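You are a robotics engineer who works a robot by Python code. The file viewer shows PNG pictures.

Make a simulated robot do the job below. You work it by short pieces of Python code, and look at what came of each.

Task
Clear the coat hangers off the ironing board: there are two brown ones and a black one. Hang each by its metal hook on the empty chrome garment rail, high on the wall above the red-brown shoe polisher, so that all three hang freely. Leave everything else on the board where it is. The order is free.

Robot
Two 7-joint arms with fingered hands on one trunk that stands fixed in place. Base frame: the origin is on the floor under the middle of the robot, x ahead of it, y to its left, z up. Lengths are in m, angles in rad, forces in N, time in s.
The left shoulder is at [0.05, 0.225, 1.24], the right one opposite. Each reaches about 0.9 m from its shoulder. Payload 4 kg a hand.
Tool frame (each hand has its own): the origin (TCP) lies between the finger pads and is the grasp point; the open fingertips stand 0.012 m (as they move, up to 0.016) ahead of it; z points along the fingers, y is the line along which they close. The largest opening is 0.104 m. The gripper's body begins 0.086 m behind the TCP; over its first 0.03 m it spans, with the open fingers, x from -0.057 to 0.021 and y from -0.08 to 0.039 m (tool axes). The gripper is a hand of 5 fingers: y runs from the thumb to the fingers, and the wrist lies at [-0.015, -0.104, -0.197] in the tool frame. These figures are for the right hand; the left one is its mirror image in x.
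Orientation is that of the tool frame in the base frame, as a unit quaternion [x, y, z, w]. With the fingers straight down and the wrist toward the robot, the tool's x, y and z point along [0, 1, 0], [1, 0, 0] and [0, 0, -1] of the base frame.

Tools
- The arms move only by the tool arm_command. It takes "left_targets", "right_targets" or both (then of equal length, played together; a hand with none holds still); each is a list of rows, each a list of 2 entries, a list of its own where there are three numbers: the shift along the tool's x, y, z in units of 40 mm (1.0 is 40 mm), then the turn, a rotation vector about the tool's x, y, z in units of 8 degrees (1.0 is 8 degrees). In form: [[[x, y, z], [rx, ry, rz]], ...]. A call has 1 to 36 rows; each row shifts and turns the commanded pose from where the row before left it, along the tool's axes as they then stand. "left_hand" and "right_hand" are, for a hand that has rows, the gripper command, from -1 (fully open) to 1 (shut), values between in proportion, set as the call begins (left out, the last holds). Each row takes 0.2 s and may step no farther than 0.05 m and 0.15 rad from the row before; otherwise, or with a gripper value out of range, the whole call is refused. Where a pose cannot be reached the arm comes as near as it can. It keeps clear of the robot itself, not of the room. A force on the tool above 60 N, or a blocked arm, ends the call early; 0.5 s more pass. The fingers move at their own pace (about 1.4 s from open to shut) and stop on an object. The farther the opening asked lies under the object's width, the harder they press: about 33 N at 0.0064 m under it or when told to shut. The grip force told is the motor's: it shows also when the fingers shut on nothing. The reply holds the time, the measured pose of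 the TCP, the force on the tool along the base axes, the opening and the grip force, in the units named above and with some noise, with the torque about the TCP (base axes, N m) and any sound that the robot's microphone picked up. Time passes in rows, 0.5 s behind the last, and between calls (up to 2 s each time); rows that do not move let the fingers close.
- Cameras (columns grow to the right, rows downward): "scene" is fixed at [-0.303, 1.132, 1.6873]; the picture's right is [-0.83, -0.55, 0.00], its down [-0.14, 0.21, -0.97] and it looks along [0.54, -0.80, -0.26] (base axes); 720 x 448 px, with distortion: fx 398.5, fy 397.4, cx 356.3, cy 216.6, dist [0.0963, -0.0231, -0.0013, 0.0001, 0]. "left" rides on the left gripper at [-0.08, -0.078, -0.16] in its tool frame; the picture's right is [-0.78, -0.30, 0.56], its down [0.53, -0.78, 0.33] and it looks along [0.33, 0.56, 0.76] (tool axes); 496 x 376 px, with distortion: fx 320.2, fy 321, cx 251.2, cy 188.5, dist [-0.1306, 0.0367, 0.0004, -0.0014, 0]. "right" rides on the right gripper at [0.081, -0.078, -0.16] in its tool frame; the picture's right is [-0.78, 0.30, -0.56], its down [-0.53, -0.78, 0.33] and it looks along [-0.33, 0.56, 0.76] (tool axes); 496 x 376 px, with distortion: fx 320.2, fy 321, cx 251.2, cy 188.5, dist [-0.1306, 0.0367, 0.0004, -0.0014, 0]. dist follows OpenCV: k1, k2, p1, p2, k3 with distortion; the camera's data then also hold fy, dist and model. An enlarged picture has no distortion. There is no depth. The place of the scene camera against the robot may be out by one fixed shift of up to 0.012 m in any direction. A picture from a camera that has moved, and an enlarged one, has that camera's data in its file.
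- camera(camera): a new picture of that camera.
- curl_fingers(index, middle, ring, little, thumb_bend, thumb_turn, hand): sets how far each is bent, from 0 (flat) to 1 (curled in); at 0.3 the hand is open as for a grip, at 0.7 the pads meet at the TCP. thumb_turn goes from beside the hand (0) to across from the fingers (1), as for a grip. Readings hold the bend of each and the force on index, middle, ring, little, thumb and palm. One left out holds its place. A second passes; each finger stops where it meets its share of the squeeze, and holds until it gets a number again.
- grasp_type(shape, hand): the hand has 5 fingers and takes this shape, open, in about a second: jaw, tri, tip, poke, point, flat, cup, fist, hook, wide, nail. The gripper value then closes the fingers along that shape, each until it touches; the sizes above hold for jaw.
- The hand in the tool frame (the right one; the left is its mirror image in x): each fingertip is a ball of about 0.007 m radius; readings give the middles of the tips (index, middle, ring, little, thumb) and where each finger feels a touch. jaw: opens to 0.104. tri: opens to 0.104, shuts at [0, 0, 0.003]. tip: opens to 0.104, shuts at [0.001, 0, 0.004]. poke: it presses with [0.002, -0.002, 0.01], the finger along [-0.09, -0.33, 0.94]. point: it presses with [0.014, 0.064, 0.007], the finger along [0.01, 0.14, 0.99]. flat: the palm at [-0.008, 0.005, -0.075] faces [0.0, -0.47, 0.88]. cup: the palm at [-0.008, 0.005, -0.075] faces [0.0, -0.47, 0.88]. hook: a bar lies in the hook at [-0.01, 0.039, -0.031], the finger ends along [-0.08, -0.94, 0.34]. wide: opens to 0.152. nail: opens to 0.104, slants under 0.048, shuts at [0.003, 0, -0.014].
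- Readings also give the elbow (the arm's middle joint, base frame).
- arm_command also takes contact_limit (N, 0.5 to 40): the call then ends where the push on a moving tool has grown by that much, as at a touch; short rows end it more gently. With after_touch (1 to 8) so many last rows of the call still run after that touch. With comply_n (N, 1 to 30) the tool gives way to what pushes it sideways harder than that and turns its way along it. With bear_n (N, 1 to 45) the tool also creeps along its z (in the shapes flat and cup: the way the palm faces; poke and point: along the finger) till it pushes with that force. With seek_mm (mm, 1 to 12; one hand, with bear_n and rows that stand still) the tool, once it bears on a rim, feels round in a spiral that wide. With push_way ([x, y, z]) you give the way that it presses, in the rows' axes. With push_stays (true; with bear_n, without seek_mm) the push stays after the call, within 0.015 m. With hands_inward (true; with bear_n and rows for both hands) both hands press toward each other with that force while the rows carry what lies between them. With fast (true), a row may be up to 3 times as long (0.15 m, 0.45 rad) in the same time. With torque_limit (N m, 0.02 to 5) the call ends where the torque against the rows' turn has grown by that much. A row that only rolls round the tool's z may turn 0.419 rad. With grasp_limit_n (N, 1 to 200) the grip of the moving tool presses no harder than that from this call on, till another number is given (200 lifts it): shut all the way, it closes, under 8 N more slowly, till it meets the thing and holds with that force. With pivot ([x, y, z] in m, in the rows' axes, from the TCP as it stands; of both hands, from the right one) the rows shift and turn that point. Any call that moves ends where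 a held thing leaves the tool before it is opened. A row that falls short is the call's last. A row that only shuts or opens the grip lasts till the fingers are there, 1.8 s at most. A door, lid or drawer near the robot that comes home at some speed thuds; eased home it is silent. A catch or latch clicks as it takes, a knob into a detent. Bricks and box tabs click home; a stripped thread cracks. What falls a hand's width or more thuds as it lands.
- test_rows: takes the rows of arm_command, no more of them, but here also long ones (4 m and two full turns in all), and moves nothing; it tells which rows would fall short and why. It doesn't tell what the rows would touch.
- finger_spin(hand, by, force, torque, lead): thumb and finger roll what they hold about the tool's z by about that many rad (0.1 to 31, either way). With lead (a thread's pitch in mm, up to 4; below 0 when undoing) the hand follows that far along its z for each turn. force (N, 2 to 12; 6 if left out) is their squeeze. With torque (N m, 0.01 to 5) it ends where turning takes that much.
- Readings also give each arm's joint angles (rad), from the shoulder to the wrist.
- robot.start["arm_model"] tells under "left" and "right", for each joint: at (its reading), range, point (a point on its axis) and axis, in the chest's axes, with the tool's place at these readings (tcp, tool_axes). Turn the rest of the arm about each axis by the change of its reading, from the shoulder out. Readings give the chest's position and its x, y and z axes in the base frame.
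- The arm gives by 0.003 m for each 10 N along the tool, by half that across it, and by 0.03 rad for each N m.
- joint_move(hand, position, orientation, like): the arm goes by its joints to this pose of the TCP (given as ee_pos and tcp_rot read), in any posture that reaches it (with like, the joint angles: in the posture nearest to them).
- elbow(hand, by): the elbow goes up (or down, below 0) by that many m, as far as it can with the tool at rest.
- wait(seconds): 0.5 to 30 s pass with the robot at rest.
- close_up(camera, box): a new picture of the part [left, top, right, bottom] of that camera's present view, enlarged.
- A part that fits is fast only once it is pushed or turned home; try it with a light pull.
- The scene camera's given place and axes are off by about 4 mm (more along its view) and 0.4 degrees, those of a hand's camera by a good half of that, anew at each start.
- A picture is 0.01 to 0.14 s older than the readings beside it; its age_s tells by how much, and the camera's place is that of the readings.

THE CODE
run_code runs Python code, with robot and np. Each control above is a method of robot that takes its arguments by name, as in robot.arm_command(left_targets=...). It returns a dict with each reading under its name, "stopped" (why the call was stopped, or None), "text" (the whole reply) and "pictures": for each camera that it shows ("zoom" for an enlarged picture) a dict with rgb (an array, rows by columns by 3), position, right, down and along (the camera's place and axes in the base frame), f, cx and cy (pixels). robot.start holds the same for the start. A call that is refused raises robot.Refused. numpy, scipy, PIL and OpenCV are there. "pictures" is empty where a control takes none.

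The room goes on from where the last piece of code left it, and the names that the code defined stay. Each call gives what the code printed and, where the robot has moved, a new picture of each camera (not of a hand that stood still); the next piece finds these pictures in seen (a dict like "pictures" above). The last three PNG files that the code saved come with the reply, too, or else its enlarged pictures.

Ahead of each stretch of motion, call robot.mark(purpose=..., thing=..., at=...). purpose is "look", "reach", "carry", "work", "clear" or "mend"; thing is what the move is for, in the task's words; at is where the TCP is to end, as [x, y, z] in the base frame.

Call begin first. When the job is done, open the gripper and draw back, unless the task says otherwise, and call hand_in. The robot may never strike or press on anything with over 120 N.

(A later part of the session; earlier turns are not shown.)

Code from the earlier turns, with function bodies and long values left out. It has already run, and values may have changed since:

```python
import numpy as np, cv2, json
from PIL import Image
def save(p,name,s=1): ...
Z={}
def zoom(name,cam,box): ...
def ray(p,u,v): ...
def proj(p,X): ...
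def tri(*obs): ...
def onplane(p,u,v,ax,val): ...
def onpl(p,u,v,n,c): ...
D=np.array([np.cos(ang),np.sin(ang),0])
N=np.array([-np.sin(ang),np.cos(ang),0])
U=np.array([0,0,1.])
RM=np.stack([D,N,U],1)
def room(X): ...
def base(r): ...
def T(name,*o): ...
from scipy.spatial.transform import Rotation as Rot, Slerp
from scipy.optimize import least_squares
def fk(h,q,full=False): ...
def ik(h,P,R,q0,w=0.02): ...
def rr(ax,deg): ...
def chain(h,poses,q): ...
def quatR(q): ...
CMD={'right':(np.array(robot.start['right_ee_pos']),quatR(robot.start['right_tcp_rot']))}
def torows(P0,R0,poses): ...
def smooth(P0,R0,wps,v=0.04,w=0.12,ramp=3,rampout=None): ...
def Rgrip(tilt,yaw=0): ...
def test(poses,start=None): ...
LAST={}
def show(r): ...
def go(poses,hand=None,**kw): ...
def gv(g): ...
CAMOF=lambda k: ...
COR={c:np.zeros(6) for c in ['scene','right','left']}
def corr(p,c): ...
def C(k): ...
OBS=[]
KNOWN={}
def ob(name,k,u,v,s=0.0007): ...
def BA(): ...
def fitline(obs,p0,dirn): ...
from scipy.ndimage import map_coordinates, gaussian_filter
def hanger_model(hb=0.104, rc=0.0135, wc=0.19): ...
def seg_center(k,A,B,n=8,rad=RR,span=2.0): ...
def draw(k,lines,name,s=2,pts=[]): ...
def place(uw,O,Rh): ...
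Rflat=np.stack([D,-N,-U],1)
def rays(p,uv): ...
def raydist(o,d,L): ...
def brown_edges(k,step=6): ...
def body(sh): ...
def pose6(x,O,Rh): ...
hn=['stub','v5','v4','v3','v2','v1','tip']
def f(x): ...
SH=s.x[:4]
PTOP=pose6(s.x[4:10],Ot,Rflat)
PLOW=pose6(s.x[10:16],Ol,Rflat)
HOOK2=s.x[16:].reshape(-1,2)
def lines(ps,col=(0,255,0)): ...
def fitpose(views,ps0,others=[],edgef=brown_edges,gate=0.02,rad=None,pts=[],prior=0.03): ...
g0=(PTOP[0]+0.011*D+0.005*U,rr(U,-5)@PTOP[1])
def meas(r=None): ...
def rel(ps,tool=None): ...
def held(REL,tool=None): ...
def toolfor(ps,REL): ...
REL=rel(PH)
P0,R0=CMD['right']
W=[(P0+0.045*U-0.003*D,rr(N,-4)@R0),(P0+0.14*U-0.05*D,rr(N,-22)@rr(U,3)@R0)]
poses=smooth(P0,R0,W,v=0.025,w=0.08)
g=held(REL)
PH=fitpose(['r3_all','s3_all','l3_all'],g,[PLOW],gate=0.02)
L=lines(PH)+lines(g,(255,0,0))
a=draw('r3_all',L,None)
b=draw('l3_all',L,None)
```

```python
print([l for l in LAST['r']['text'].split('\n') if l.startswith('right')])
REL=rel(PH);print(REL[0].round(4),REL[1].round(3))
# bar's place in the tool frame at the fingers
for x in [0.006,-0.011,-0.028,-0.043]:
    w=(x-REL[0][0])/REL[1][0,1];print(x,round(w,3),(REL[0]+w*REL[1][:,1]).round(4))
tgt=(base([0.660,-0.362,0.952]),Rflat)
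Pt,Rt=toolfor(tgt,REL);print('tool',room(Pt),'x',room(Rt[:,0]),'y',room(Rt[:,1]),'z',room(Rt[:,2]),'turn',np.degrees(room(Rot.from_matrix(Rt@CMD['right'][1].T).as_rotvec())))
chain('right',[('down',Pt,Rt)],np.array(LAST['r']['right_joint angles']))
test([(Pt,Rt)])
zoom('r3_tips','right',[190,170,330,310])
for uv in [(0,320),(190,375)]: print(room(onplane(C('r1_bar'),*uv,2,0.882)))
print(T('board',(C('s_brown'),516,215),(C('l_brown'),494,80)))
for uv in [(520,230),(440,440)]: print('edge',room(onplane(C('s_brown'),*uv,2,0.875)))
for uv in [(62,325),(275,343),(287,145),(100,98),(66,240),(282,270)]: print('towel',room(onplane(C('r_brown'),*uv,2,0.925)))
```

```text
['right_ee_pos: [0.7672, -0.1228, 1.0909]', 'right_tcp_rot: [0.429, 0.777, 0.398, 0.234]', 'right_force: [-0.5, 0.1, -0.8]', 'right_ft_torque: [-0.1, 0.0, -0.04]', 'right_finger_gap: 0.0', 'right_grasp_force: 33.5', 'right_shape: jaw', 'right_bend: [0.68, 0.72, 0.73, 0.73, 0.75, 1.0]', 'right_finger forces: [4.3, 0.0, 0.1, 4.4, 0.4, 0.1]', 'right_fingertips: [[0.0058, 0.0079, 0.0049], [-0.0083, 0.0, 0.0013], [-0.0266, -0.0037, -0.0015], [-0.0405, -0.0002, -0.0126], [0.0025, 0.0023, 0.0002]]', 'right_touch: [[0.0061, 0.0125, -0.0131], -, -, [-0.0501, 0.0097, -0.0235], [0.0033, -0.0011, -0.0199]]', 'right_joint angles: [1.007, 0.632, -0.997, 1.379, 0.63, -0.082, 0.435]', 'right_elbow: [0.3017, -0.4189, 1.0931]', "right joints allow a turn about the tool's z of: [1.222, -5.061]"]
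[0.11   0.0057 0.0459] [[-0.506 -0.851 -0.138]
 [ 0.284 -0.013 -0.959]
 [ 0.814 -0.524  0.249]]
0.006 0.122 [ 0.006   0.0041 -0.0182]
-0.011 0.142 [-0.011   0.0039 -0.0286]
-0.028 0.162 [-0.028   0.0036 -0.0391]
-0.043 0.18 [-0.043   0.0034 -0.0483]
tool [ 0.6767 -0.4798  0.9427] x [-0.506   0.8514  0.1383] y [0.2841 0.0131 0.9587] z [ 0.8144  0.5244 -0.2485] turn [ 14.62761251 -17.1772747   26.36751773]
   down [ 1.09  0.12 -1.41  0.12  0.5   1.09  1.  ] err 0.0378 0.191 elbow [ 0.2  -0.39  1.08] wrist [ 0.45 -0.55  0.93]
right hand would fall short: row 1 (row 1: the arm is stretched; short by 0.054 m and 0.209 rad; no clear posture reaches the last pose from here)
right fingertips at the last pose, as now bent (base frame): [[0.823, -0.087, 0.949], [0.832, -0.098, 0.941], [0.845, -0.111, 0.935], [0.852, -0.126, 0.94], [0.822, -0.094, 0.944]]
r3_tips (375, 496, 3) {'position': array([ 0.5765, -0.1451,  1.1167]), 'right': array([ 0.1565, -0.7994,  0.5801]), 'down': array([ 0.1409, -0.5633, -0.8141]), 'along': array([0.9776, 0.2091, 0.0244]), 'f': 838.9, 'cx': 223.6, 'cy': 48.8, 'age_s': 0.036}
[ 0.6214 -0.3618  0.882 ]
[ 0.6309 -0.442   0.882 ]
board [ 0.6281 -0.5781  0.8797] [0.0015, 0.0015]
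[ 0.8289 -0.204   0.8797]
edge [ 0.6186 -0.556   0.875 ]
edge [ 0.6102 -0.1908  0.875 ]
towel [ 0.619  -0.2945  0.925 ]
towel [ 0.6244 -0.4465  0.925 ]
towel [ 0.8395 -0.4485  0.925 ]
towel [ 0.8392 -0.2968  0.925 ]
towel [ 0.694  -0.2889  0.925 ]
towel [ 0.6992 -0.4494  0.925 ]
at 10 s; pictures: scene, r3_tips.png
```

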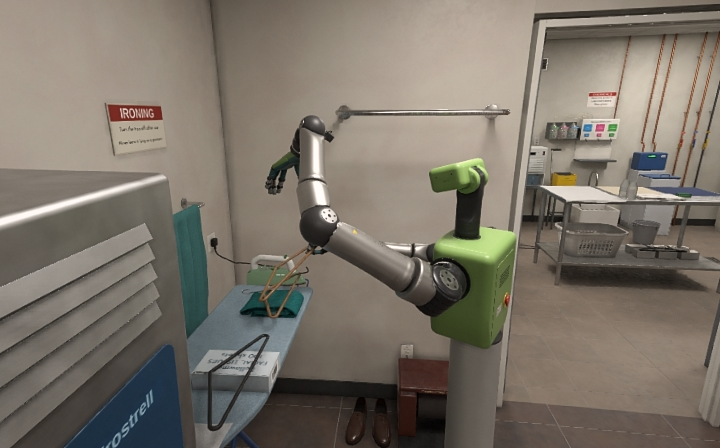

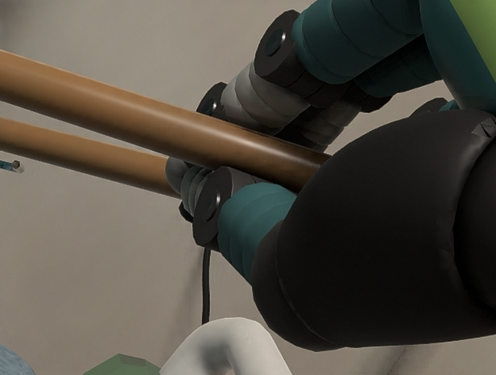

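```python
yaw=-23
tgt=(base([0.662,-0.360,0.952]),rr(U,yaw)@Rflat)
Pt,Rt=toolfor(tgt,REL);print('tool',room(Pt),'x',room(Rt[:,0]),'y',room(Rt[:,1]),'z',room(Rt[:,2]))
chain('right',[('down',Pt,Rt)],np.array(LAST['r']['right_joint angles']))
W=[(Pt+0.04*U,Rt)]
poses=smooth(*CMD['right'],W,v=0.018,w=0.06)
test(poses+[(Pt,Rt)])
robot.mark(purpose='mend',thing='top brown coat hanger',at=W[-1][0].round(3).tolist())
r=go(poses)
zoom('r4_all','right',[0,60,330,376]);zoom('s4_all','scene',[225,230,365,330]);zoom('l4_all','left',[330,20,496,260])
g=held(REL)
PH=fitpose(['r4_all','s4_all','l4_all'],g,[PLOW],gate=0.02)
print('expected',room(g[0]),room(g[1][:,0]),room(g[1][:,1]))
L=lines(PH)+lines(PLOW,(0,200,255))
a=draw('r4_all',L,None);b=draw('l4_all',L,None);Image.fromarray(np.hstack([a,b])).save('o1.png');draw('s4_all',L,'o2.png')
```

```text
tool [ 0.6313 -0.4749  0.9427] x [-0.1331  0.9814  0.1383] y [ 0.2666 -0.0989  0.9587] z [ 0.9546  0.1645 -0.2485]
   down [ 0.87  0.28 -1.05  0.58  0.55  0.85  0.56] err 0.0 0.0 elbow [ 0.13 -0.42  1.03] wrist [ 0.42 -0.51  0.89]
every row is in reach
right fingertips at the last pose, as now bent (base frame): [[0.785, -0.105, 0.949], [0.788, -0.119, 0.941], [0.796, -0.136, 0.935], [0.796, -0.152, 0.94], [0.78, -0.111, 0.945]]
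t 12.0 stopped None tcp(room) [ 0.6314 -0.4765  0.9797] F(room) [ 0.   0.9 -0.2] tq [-0.06  0.01 -0.03] gap 0.0 grip 33.2
  lag mm [ 0.1 -1.6 -3. ] deg [-0.02  0.26 -0.22] q [0.866, 0.363, -1.011, 0.785, 0.571, 0.712, 0.518] elbow [ 0.1122 -0.4421  1.0323]
  ff [3.8, 0.0, 0.0, 5.4, 0.7, 0.0] tips [[0.0058, 0.0079, 0.0049], [-0.008, -0.0014, 0.001], [-0.0254, -0.0036, -0.002], [-0.0405, -0.0002, -0.0126], [0.0025, 0.0023, 0.0002]]
   ["right joints allow a turn about the tool's z of: [0.873, -0.698]"]
r4_all (375, 496, 3) {'position': array([ 0.5925, -0.1485,  0.9561]), 'right': array([ 0.1156, -0.9417,  0.3161]), 'down': array([ 0.3446, -0.2604, -0.9019]), 'along': array([0.9316, 0.2132, 0.2943]), 'f': 345.0, 'cx': 301.5, 'cy': 151.4, 'age_s': 0.037}
s4_all (450, 720, 3) {'position': array([-0.303 ,  1.132 ,  1.6873]), 'right': array([-0.8326, -0.5539,  0.    ]), 'down': array([-0.1424,  0.214 , -0.9664]), 'along': array([ 0.5353, -0.8046, -0.2571]), 'f': 1799.3, 'cx': 633.8, 'cy': -60.3, 'age_s': 0.042}
l4_all (375, 496, 3) {'position': array([0.461 , 0.1446, 1.6024]), 'right': array([-0.2962, -0.7767, -0.5559]), 'down': array([-0.7772,  0.5343, -0.3325]), 'along': array([ 0.5552,  0.3336, -0.7619]), 'f': 454.5, 'cx': 98.5, 'cy': 265.3, 'age_s': 0.022}
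n [250, 152, 147] med 0.26 O [ 0.6611 -0.3612  0.9895] u [ 0.9239 -0.3821 -0.0205] w [-0.3822 -0.9241 -0.0037]
expected [ 0.6626 -0.3617  0.9888] [ 0.919  -0.3942 -0.004 ] [-0.3942 -0.919   0.002 ]
at 12 s; pictures: scene, right, l4_all.png, o1.png, o2.png
```

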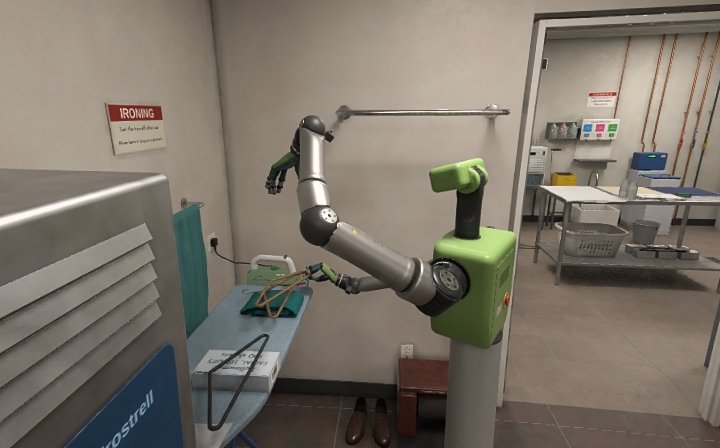

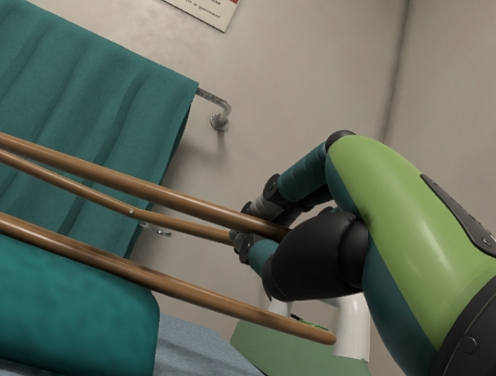

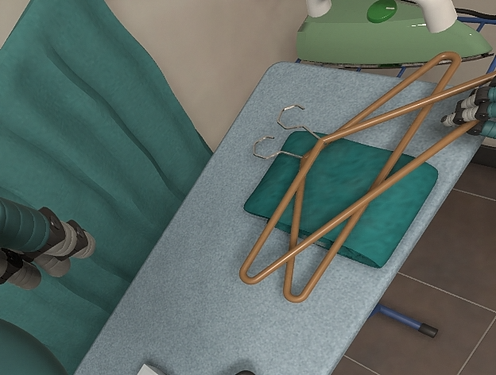

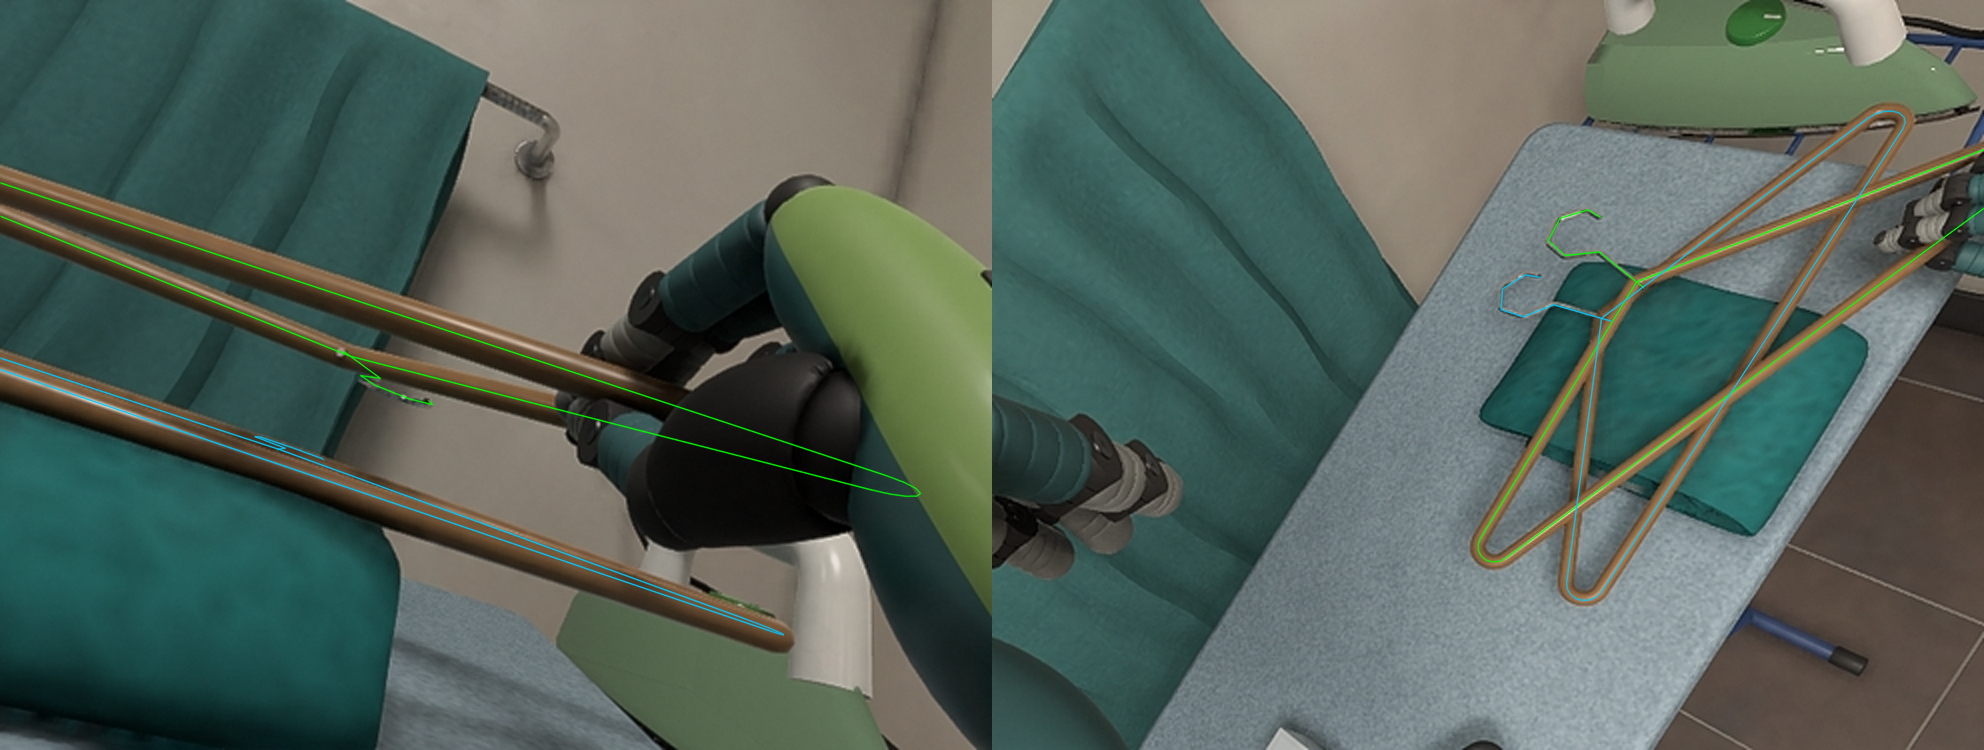

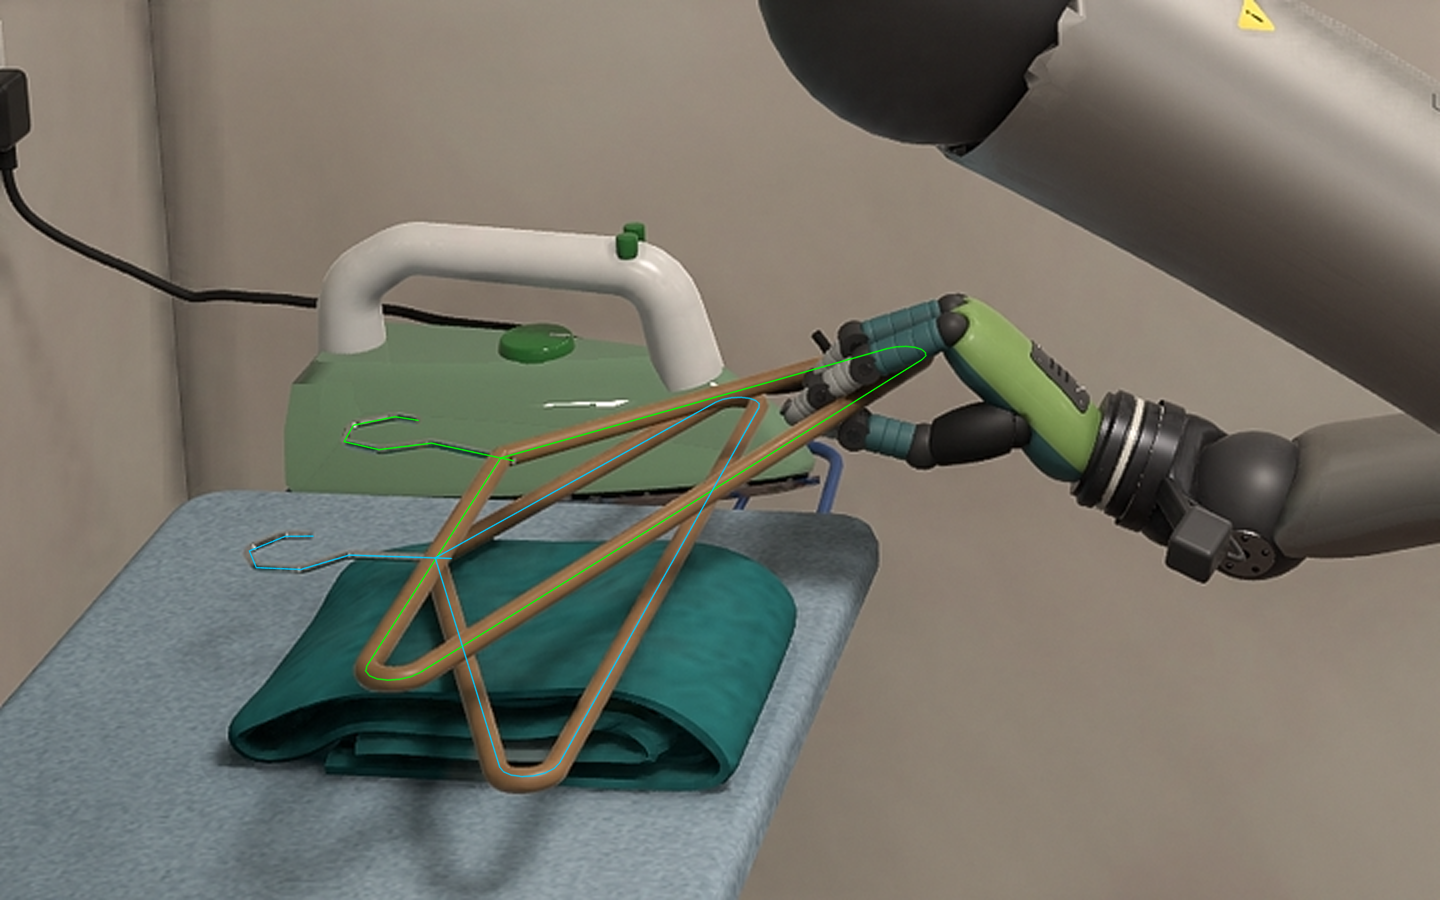

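```python
P0,R0=CMD['right']
Pd=P0-0.0365*U+0.001*D
robot.mark(purpose='mend',thing='top brown coat hanger',at=Pd.round(3).tolist())
r=go(smooth(P0,R0,[(Pd,R0)],v=0.012,ramp=1,rampout=2))
r=go([CMD['right']],hand=gv(0.044))
zoom('r5_all','right',[0,60,330,376]);zoom('s5_all','scene',[225,230,365,330]);zoom('l5_all','left',[330,20,496,260])
PH=fitpose(['r5_all','s5_all','l5_all'],(PH[0]-0.0375*U,PH[1]),[PLOW],gate=0.012)
L=lines(PH)+lines(PLOW,(0,200,255))
a=draw('r5_all',L,None);b=draw('l5_all',L,None);Image.fromarray(np.hstack([a,b])).save('o1.png');draw('s5_all',L,'o2.png')
```

```text
t 13.5 stopped None tcp(room) [ 0.6318 -0.4757  0.9451] F(room) [-0.7  0.6 -0.4] tq [-0.11  0.04  0.03] gap 0.0 grip 33.0
  lag mm [-0.5 -0.8 -1.1] deg [-0.07  0.15 -0.47] q [0.871, 0.286, -1.037, 0.604, 0.541, 0.831, 0.553] elbow [ 0.1293 -0.423   1.0283]
  ff [3.5, 0.0, 0.0, 4.4, 0.8, 0.0] tips [[0.0069, 0.007, 0.0046], [-0.008, -0.0014, 0.001], [-0.0254, -0.0036, -0.002], [-0.0405, -0.0002, -0.0126], [0.0025, 0.0023, 0.0002]]
   ["right joints allow a turn about the tool's z of: [0.873, -0.349]"]
t 15.1 stopped None tcp(room) [ 0.6318 -0.4754  0.9453] F(room) [ 0.1 -0.6 -0.2] tq [-0.   -0.01  0.02] gap 0.0448 grip 0.0
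  lag mm [-0.5 -0.4 -0.9] deg [ 0.07  0.13 -0.23] q [0.871, 0.286, -1.035, 0.604, 0.543, 0.831, 0.553] elbow [ 0.1293 -0.423   1.0283]
  ff [0.0, 0.0, 0.0, 0.0, 0.0, 0.0] tips [[0.0064, 0.0293, 0.004], [-0.0099, 0.0288, 0.0038], [-0.0277, 0.029, -0.0002], [-0.0425, 0.032, -0.012], [0.0003, -0.0303, 0.0031]]
   ["right joints allow a turn about the tool's z of: [0.873, -0.349]"]
r5_all (375, 496, 3) {'position': array([ 0.5928, -0.1455,  0.9228]), 'right': array([ 0.1157, -0.9418,  0.3155]), 'down': array([ 0.3448, -0.2598, -0.902 ]), 'along': array([0.9315, 0.2132, 0.2947]), 'f': 345.0, 'cx': 301.5, 'cy': 151.4, 'age_s': 0.037}
s5_all (450, 720, 3) {'position': array([-0.303 ,  1.132 ,  1.6873]), 'right': array([-0.8326, -0.5539,  0.    ]), 'down': array([-0.1424,  0.214 , -0.9664]), 'along': array([ 0.5353, -0.8046, -0.2571]), 'f': 1799.3, 'cx': 633.8, 'cy': -60.3, 'age_s': 0.043}
l5_all (375, 496, 3) {'position': array([0.461 , 0.1447, 1.6024]), 'right': array([-0.2961, -0.7768, -0.5558]), 'down': array([-0.7772,  0.5341, -0.3325]), 'along': array([ 0.5552,  0.3335, -0.762 ]), 'f': 454.5, 'cx': 98.5, 'cy': 265.3, 'age_s': 0.022}
n [227, 162, 138] med 0.95 O [ 0.6611 -0.3618  0.9499] u [ 0.9351 -0.3526 -0.0341] w [-0.3525 -0.9358  0.0096]
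at 15 s; pictures: scene, right, l5_all.png, o1.png, o2.png
```

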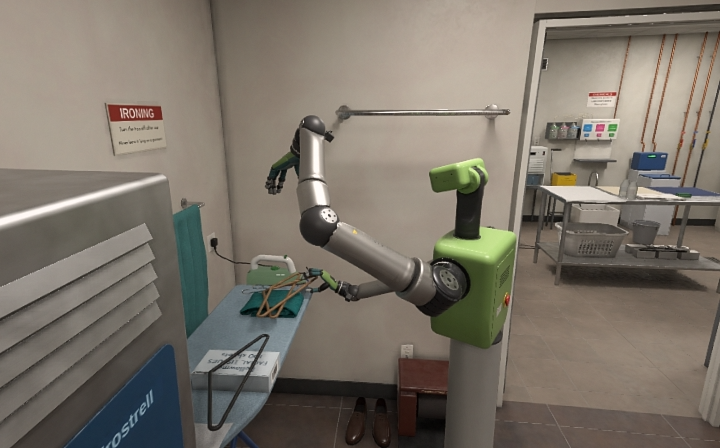

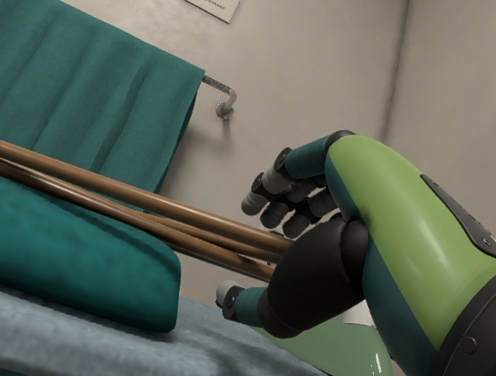

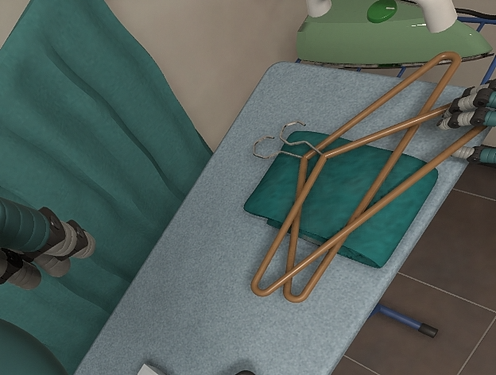

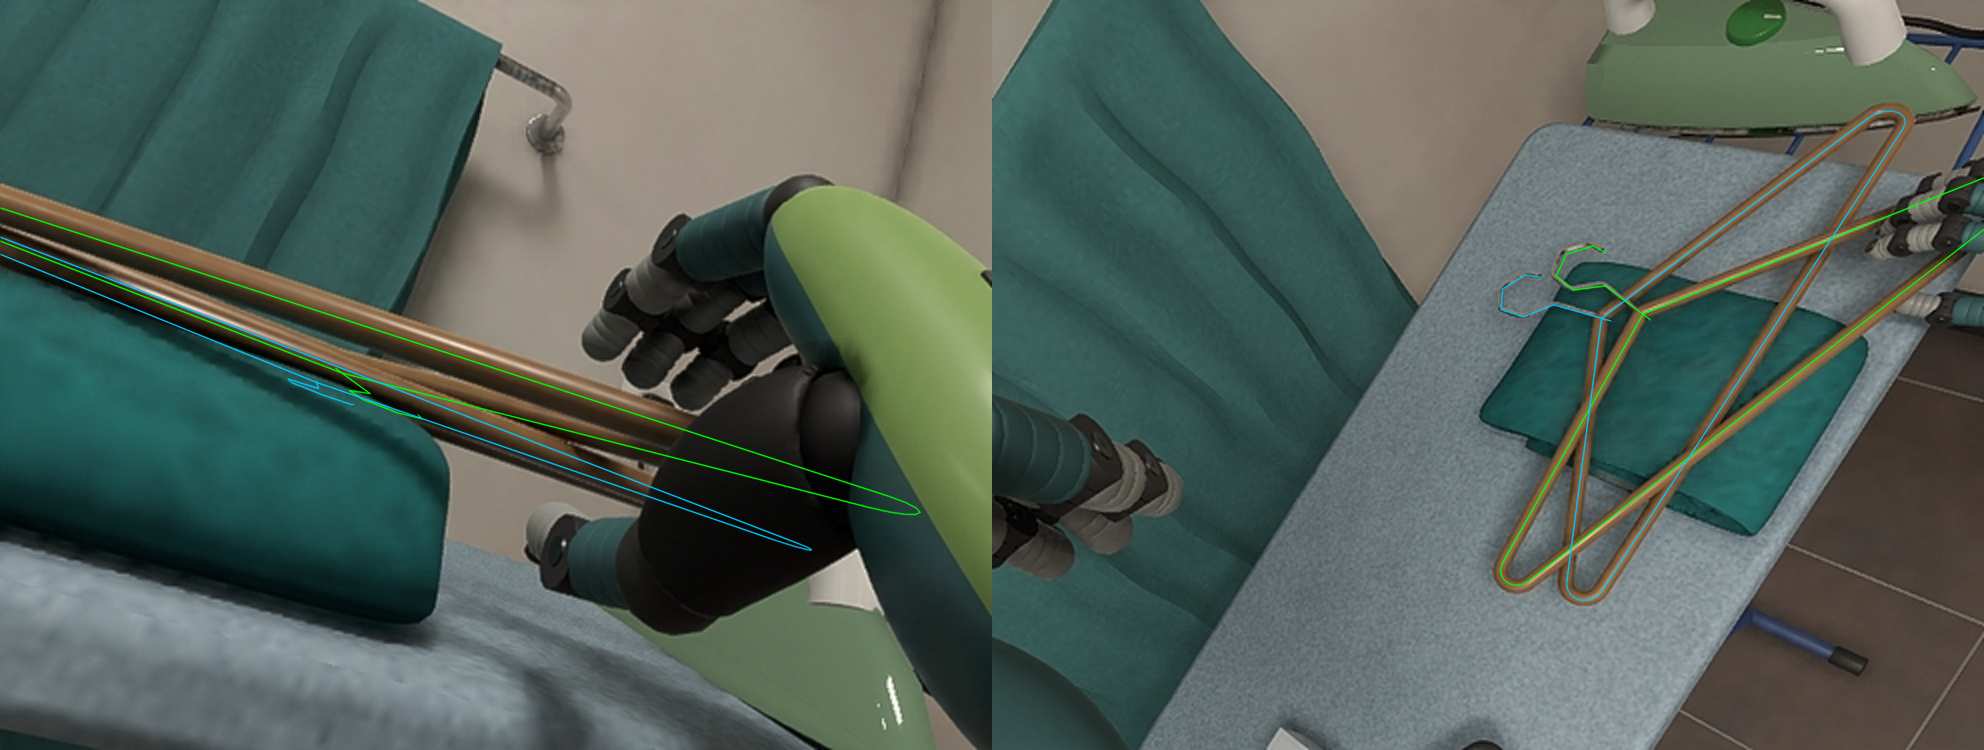

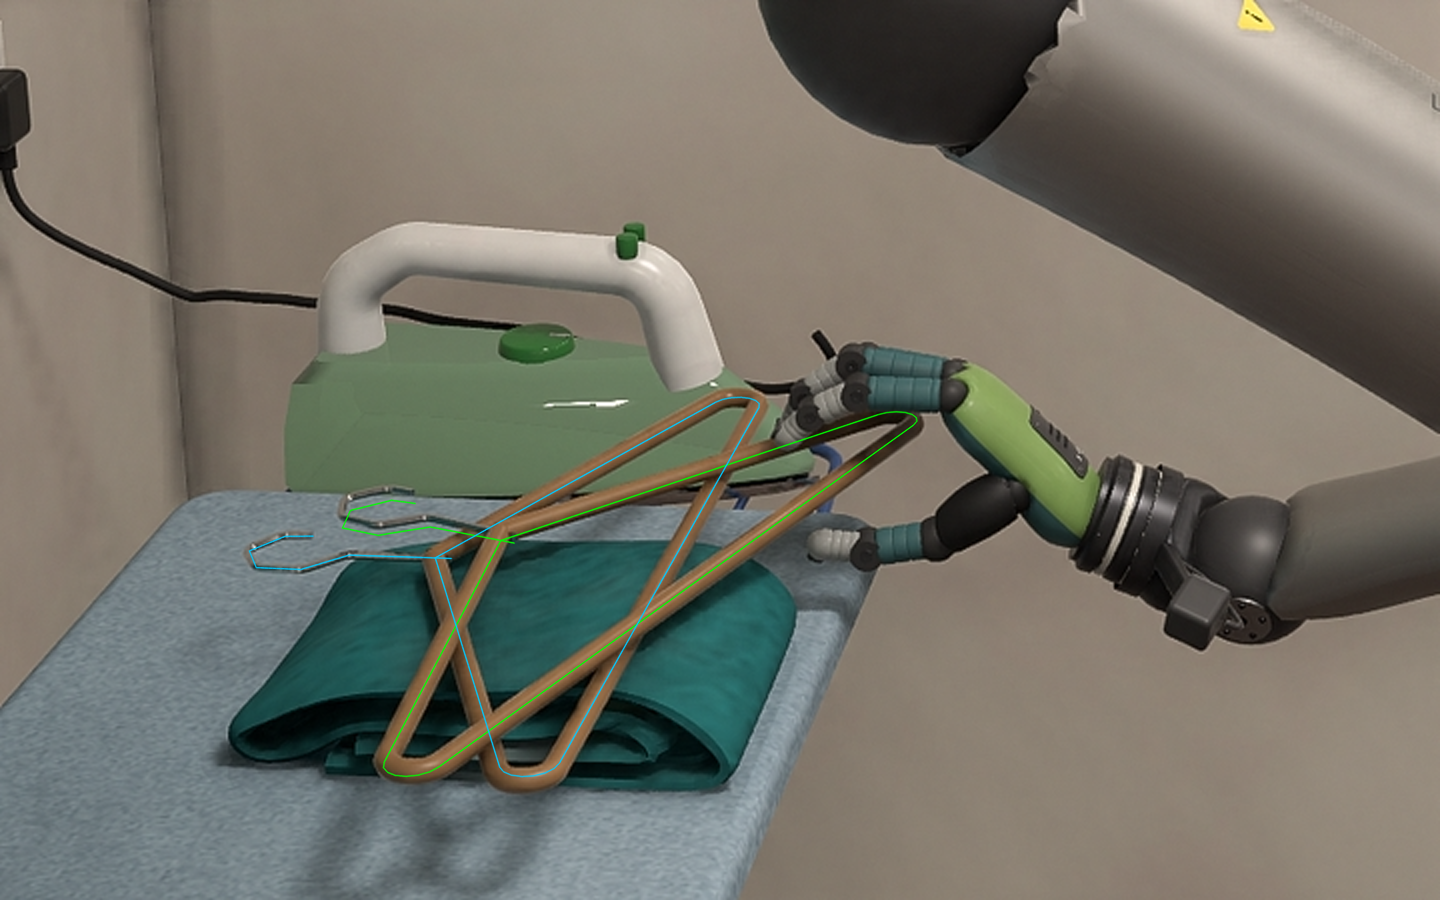

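```python
def gripR(psR,tilt,skew=0):
    """tool axes for a pinch on the bar of a hanger lying flat"""
    w=psR[:,1].copy();w[2]=0;w/=np.linalg.norm(w);x=-w;y=np.cross(-U,x)
    R=np.stack([x,y,-U],1)
    return R@rr([1,0,0],-tilt)@rr([0,1,0],skew)
print(room(gripR(Rflat,33)[:,2]),room(Rgrip(33)[:,2]))
def clear(poses,tips,obst,rad=0.0075):
    out=[]
    for P,R in poses:
        X=np.array(tips)@R.T+P;m=9
        for L in obst:
            A=L[:-1];B=L[1:]-L[:-1]
            t=np.clip(((X[:,None]-A)*B).sum(2)/(B*B).sum(1),0,1)
            m=min(m,np.linalg.norm(A+t[...,None]*B-X[:,None],axis=2).min()-0.0055-rad)
        Xr=X@RM;lo=np.array([0.615,-0.452,0.87]);hi=np.array([0.845,-0.29,0.934])
        tw=np.linalg.norm(np.maximum(0,np.maximum(lo-Xr,Xr-hi)),axis=1).min()-rad
        out.append((round(m*1000),round(tw*1000)))
    return out
Rg=gripR(PH[1],15,0)
bar=PH[0]+0.015*PH[1][:,1]
P0,R0=CMD['right']
Rm=Slerp([0,1],Rot.from_matrix([R0,Rg]))
pre=bar-0.045*Rg[:,2]
W=[(P0-0.045*R0[:,2],Rm(0.03).as_matrix()),(base([0.585,-0.44,1.005]),Rm(0.5).as_matrix()),(pre,Rg)]
poses=smooth(P0,R0,W,v=0.025,w=0.11,ramp=2)
tp=LAST['r']['right_fingertips']+[[0,-0.04,-0.014],[-0.043,0.042,-0.028],[-0.028,0.04,-0.016]]
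print(clear(poses,tp,[place(body(SH),*PH),place(body(SH),*PLOW)]));test(poses)
```

```text
[ 0.5446  0.     -0.8387] [ 0.5446 -0.     -0.8387]
[(15, 13), (13, 19), (20, 34), (27, 36), (34, 42), (43, 50), (52, 57), (59, 61), (57, 61), (53, 57), (48, 52), (42, 46), (39, 42), (37, 41)]
every row is in reach
right fingertips at the last pose, as now bent (base frame): [[0.772, -0.006, 0.996], [0.775, -0.022, 0.996], [0.776, -0.039, 1.0], [0.778, -0.053, 1.013], [0.717, -0.02, 0.982]]
at 15 s; pictures: scene
```

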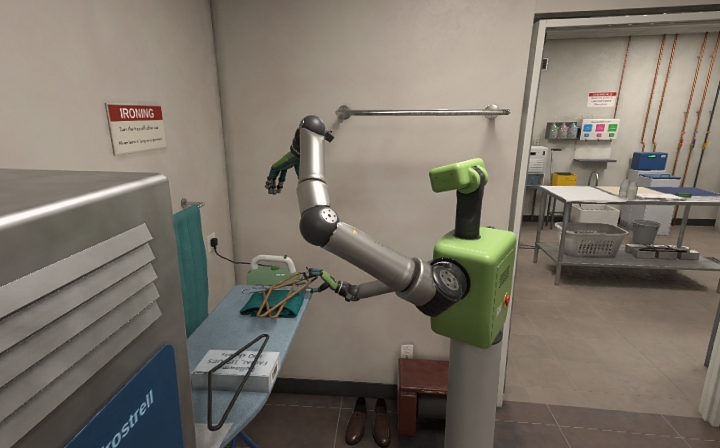

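```python
robot.mark(purpose='mend',thing='top brown coat hanger',at=pre.round(3).tolist())
r=go(poses)
zoom('r6_all','right',[0,0,330,330]);zoom('s6_all','scene',[235,245,335,325]);zoom('l6_all','left',[340,60,496,245])
L=lines(PH)+lines(PLOW,(0,200,255))
a=draw('r6_all',L,None);b=draw('l6_all',L,None);Image.fromarray(np.hstack([a,b])).save('o1.png');draw('s6_all',L,'o2.png')
```

```text
t 18.4 stopped None tcp(room) [ 0.6444 -0.3701  0.9917] F(room) [-0.6 -0.6 -0.2] tq [-0.02  0.05  0.03] gap 0.0454 grip 0.1
  lag mm [-0.6  1.6 -1.8] deg [-0.19  0.02  0.07] q [0.937, 0.058, -0.672, 1.236, 0.166, -1.159, 0.522] elbow [ 0.1849 -0.3678  1.0434]
  ff [0.0, 0.1, 0.1, 0.1, 0.0, 0.0] tips [[0.0064, 0.0293, 0.004], [-0.0099, 0.0288, 0.0038], [-0.0281, 0.0279, 0.0], [-0.0425, 0.032, -0.012], [0.0003, -0.0303, 0.0031]]
   ["right joints allow a turn about the tool's z of: [1.396, -1.396]"]
r6_all (375, 496, 3) {'position': array([0.6161, 0.0486, 1.1242]), 'right': array([ 0.25  , -0.7475,  0.6155]), 'down': array([-0.5801, -0.6246, -0.5229]), 'along': array([ 0.7752, -0.2263, -0.5897]), 'f': 329.7, 'cx': 288.1, 'cy': 215.5, 'age_s': 0.025}
s6_all (450, 720, 3) {'position': array([-0.303 ,  1.132 ,  1.6873]), 'right': array([-0.8326, -0.5539,  0.    ]), 'down': array([-0.1424,  0.214 , -0.9664]), 'along': array([ 0.5353, -0.8046, -0.2571]), 'f': 2248.6, 'cx': 758.8, 'cy': -159.8, 'age_s': 0.03}
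l6_all (375, 496, 3) {'position': array([0.4609, 0.1446, 1.6024]), 'right': array([-0.2961, -0.7766, -0.5561]), 'down': array([-0.7772,  0.5343, -0.3324]), 'along': array([ 0.5553,  0.3337, -0.7618]), 'f': 594.2, 'cx': -23.6, 'cy': 261.8, 'age_s': 0.043}
at 18 s; pictures: scene, right, l6_all.png, o1.png, o2.png
```

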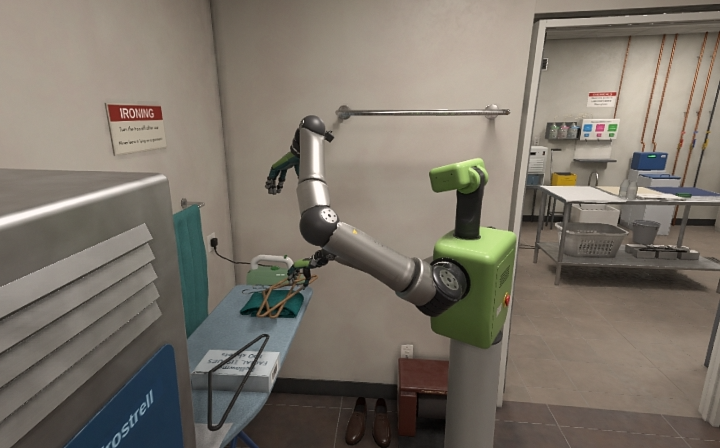

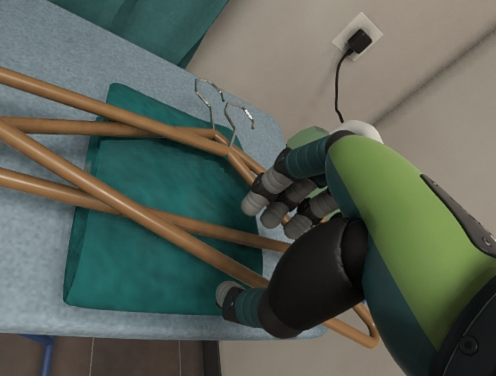

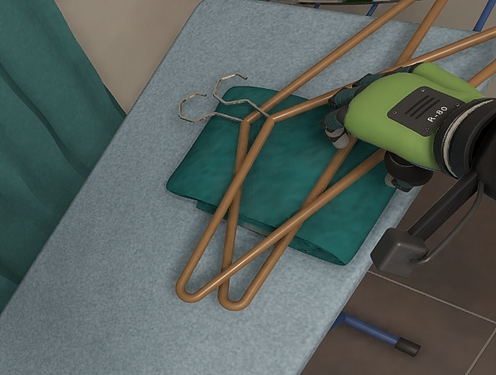

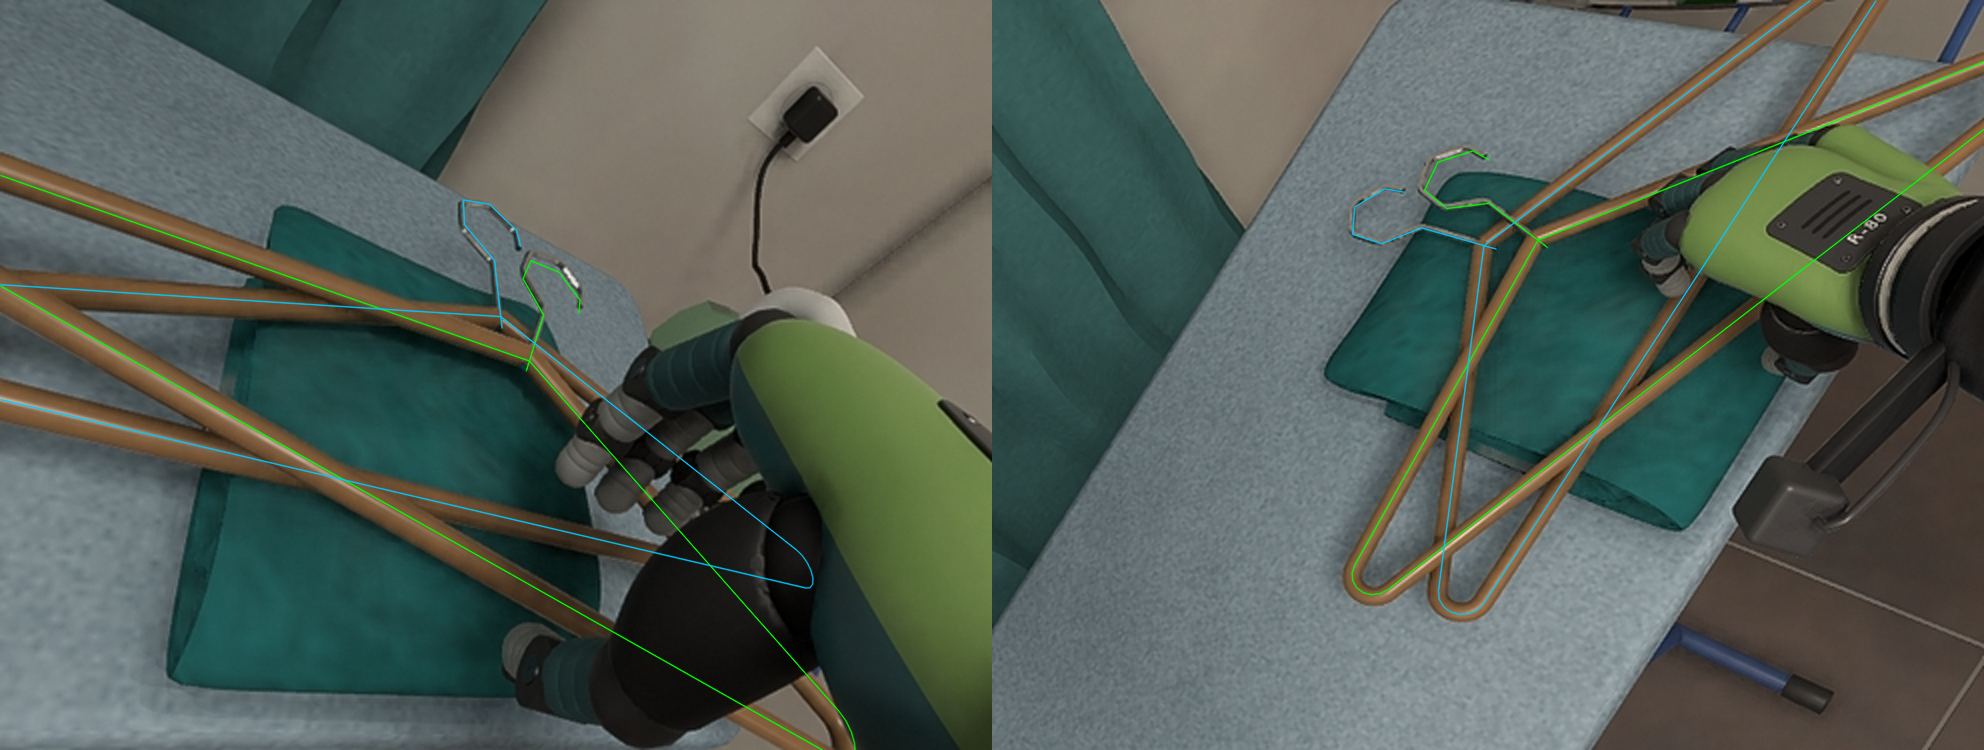

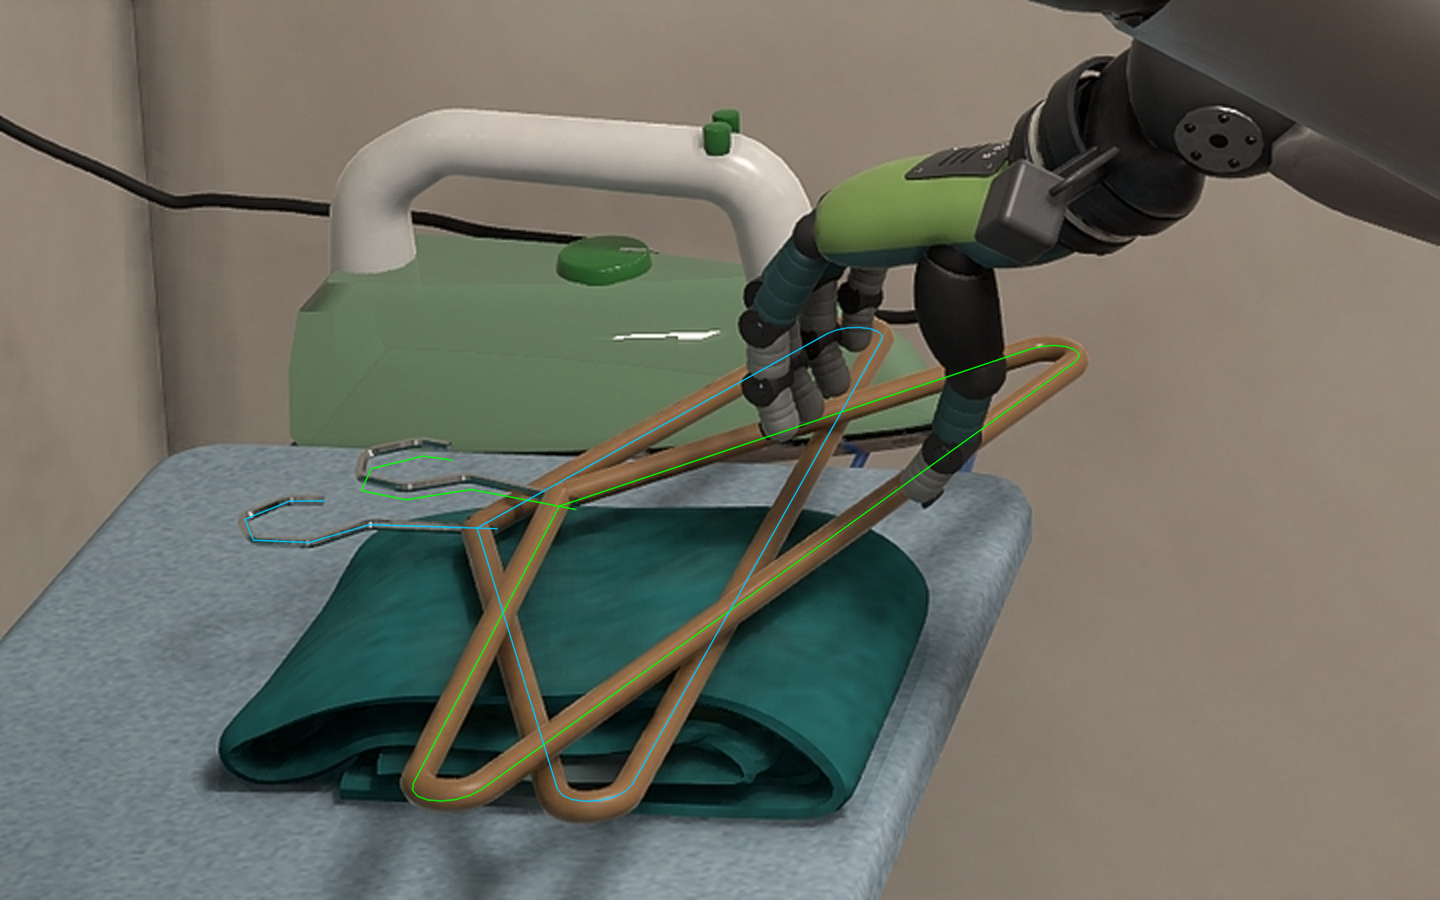

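```python
GI={}
def gimg(k):
    if k not in GI: GI[k]=gaussian_filter(np.sqrt(np.asarray(Z[k]['rgb']).astype(float)),(0.7,0.7,0))
    return GI[k]
def sil(k,L,rad,search,step=0.006,others=[],p=None,thr=0.25):
    """silhouette edge pixels of a rod poly-line L; returns pixel, segment index, side"""
    p=p or C(k);im=gimg(k);H,Wd=im.shape[:2];o=p['position'];out=[]
    for i in range(len(L)-1):
        A,B=L[i],L[i+1];ln=np.linalg.norm(B-A);n=max(1,int(ln/step))
        t=(B-A)/ln
        for s in (np.arange(n)+0.5)/n:
            X=A+(B-A)*s
            if (X-o)@p['along']<0.04: continue
            v=X-o;v/=np.linalg.norm(v);nn=np.cross(t,v)
            if np.linalg.norm(nn)<0.25: continue
            nn/=np.linalg.norm(nn)
            for side in (1,-1):
                offs=rad+np.linspace(-search,search,41)
                Q=X+side*offs[:,None]*nn;uv=proj(p,Q)
                if uv.min()<2 or uv[:,0].max()>Wd-3 or uv[:,1].max()>H-3: continue
                d=rays(p,uv[[20]])
                if any(raydist(o,d,Lo)[0]<ro+0.0015 for Lo,ro in others): continue
                pr=np.stack([map_coordinates(im[...,c],[uv[:,1],uv[:,0]],order=1) for c in range(3)],1)
                g=np.linalg.norm(gaussian_filter(pr,(1.5,0),order=(1,0),mode='nearest'),axis=1)
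                j=g.argmax()
                if j<2 or j>38 or np.linalg.norm(pr[max(0,j-8)]-pr[min(40,j+8)])<thr: continue
                out.append((uv[j,0],uv[j,1],i,side))
    return np.array(out).reshape(-1,4)
def silres(p,E,L,rad):
    if len(E)==0: return np.zeros(0)
    d=rays(p,E[:,:2]);i=E[:,2].astype(int);A=L[i];t=L[i+1]-A
    nn=np.cross(t,d);nn/=np.linalg.norm(nn,axis=1,keepdims=True)
    return ((p['position']-A)*nn).sum(1)*E[:,3]-rad
PH=(PH[0],rr(U,-20.7)@Rflat);PLOW=(PLOW[0]-0.001*U,Rflat);PTOP0=(PTOP[0]-0.001*U,Rflat)
sets={'r_brown':['low','top0'],'l_brown':['low','top0'],'s_brown':['low','top0'],'r1_bar':['low','top0'],'l1_bar':['low','top0'],'r3_all':['low'],'r4_all':['low'],'l4_all':['low'],'s4_all':['low'],'r5_all':['low','top'],'l5_all':['low','top'],'s5_all':['low','top'],'r6_all':['low','top'],'l6_all':['low','top'],'s6_all':['low','top']}
PS={'low':PLOW,'top':PH,'top0':PTOP0};SHn=np.r_[SH[:3],0.0055]
cams=['scene','right','left']
pri={'scene':np.r_[[np.radians(0.3)]*3,0.007,0.007,0.009],'right':np.r_[[np.radians(0.2)]*3,0.002,0.002,0.003],'left':np.r_[[np.radians(0.2)]*3,0.002,0.002,0.003]}
grp=lambda k:k.split('_')[0]
rg=sorted({grp(k) for k in list(sets)+[o[1] for o in OBS] if k[0]=='r'})
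PC={g:np.zeros(6) for g in rg}
def C(k): return corr(Z[k],COR[CAMOF(k)]+PC.get(grp(k),0))
hidx={n:i for i,n in enumerate(hn)}
for it,search in enumerate([0.004,0.0025,0.002]):
    EE={}
    for k,hs in sets.items():
        for h in hs:
            EE[k,h]=sil(k,place(body(SHn),*PS[h]),SHn[3],search,step=0.008,others=[(place(body(SHn),*PS[o]),SHn[3]) for o in hs if o!=h])
    def unpack(x):
        cs={c:x[6*i:6*i+6] for i,c in enumerate(cams)};j=18
        pc={g:x[j+6*i:j+6*i+6] for i,g in enumerate(rg)};j+=6*len(rg)
        sh=x[j:j+4];j+=4;hk=x[j:j+14].reshape(-1,2);j+=14
        ps={h:pose6(x[j+6*i:j+6*i+6],*PS[h]) for i,h in enumerate(PS)}
        return cs,pc,sh,hk,ps
    def f(x):
        cs,pc,sh,hk,ps=unpack(x);res=[];B=body(sh)
        cam={k:corr(Z[k],cs[CAMOF(k)]+pc.get(grp(k),0)) for k in set(sets)|{o[1] for o in OBS}}
        for (k,h),E in EE.items(): res.append(silres(cam[k],E,place(B,*ps[h]),sh[3])/0.0007)
        for n,k,u,v,s in OBS:
            if n in KNOWN:X=KNOWN[n]
            elif n=='stub':X=place(hk[:1],*ps['top0'])[0]
            else:X=place(hk[hidx[n[1:]]][None],*ps['top0' if n[0]=='t' else 'low'])[0]
            p=cam[k];res.append((proj(p,X)[0]-[u,v])*((X-p['position'])@p['along'])/p['f']/s)
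        res+= [cs[c]/pri[c] for c in cams]+[pc[g]/np.r_[[0.0015]*3,[0.0005]*3] for g in rg]+[hk[:2,1]/0.0002]
        res.append(ps['low'][1][2,:2]/0.002)
        return np.concatenate(res)
    x0=np.r_[np.concatenate([COR[c] for c in cams]),np.concatenate([PC[g] for g in rg]),SHn,HOOK2.ravel(),np.zeros(18)]
    s=least_squares(f,x0,loss='cauchy',x_scale=0.002,max_nfev=15)
    cs,pc,SHn,HOOK2,PS=unpack(s.x);COR.update(cs);PC.update(pc)
    print(it,len(s.fun),np.median(abs(s.fun)).round(2),SHn.round(4))
for c in cams:print(c,np.degrees(COR[c][:3]).round(2),(COR[c][3:]*1000).round(1))
for g in rg:print(g,np.degrees(PC[g][:3]).round(2),(PC[g][3:]*1000).round(1))
for h,(O,Rh) in PS.items():print(h,room(O),room(Rh[:,0]),room(Rh[:,1]))
print(HOOK2.round(4).tolist())
SH=SHn;PLOW=PS['low'];PH=PS['top']
L=lines(PH)+lines(PLOW,(0,200,255))
a=draw('r6_all',L,None);b=draw('r5_all',L,None);Image.fromarray(np.hstack([a,b])).save('o1.png');draw('s6_all',L,'o2.png')
```

```text
0 3869 0.41 [0.1096 0.1845 0.0123 0.0051]
1 3859 0.35 [0.0932 0.1568 0.0105 0.0043]
2 3301 0.3 [0.0828 0.1392 0.0093 0.0039]
scene [0.01 0.08 0.03] [-41.7  56.  458.8]
right [ 0.35 -0.2  -0.07] [ 0.8 -8.2 44.9]
left [-0.01 -0.13  0.17] [116.6 -41.6 130.7]
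r [-0.01 -0.01  0.06] [-7.300e+01 -1.000e-01  1.067e+02]
r1 [-0.01 -0.04 -0.02] [ -1.9  12.7 -11. ]
r3 [ 0.    1.53 -0.  ] [-25.1  29.6  -0. ]
r4 [ 0.04  0.01 -0.05] [0.2 0.  0.1]
r5 [-0.01  0.01  0.07] [ 0.  -9.4  0.1]
r6 [ 0.01  0.01 -0.13] [23.  28.8 -0.8]
low [ 0.6586 -0.4045  0.9666] [ 1.0e+00 -2.5e-03  1.0e-04] [-0.0025 -1.     -0.    ]
top [ 0.6414 -0.3814  0.9743] [ 0.9382 -0.346   0.0038] [-0.346  -0.9382 -0.0016]
top0 [ 0.6435 -0.3756  0.9745] [1.0e+00 1.2e-03 7.0e-04] [ 1.2e-03 -1.0e+00 -6.0e-04]
[[0.077, 0.0001], [0.113, -0.0002], [0.1255, -0.0127], [0.1414, -0.0127], [0.1488, 0.0003], [0.1405, 0.0129], [0.1307, 0.0139]]
at 18 s; pictures: o1.png, o2.png
```

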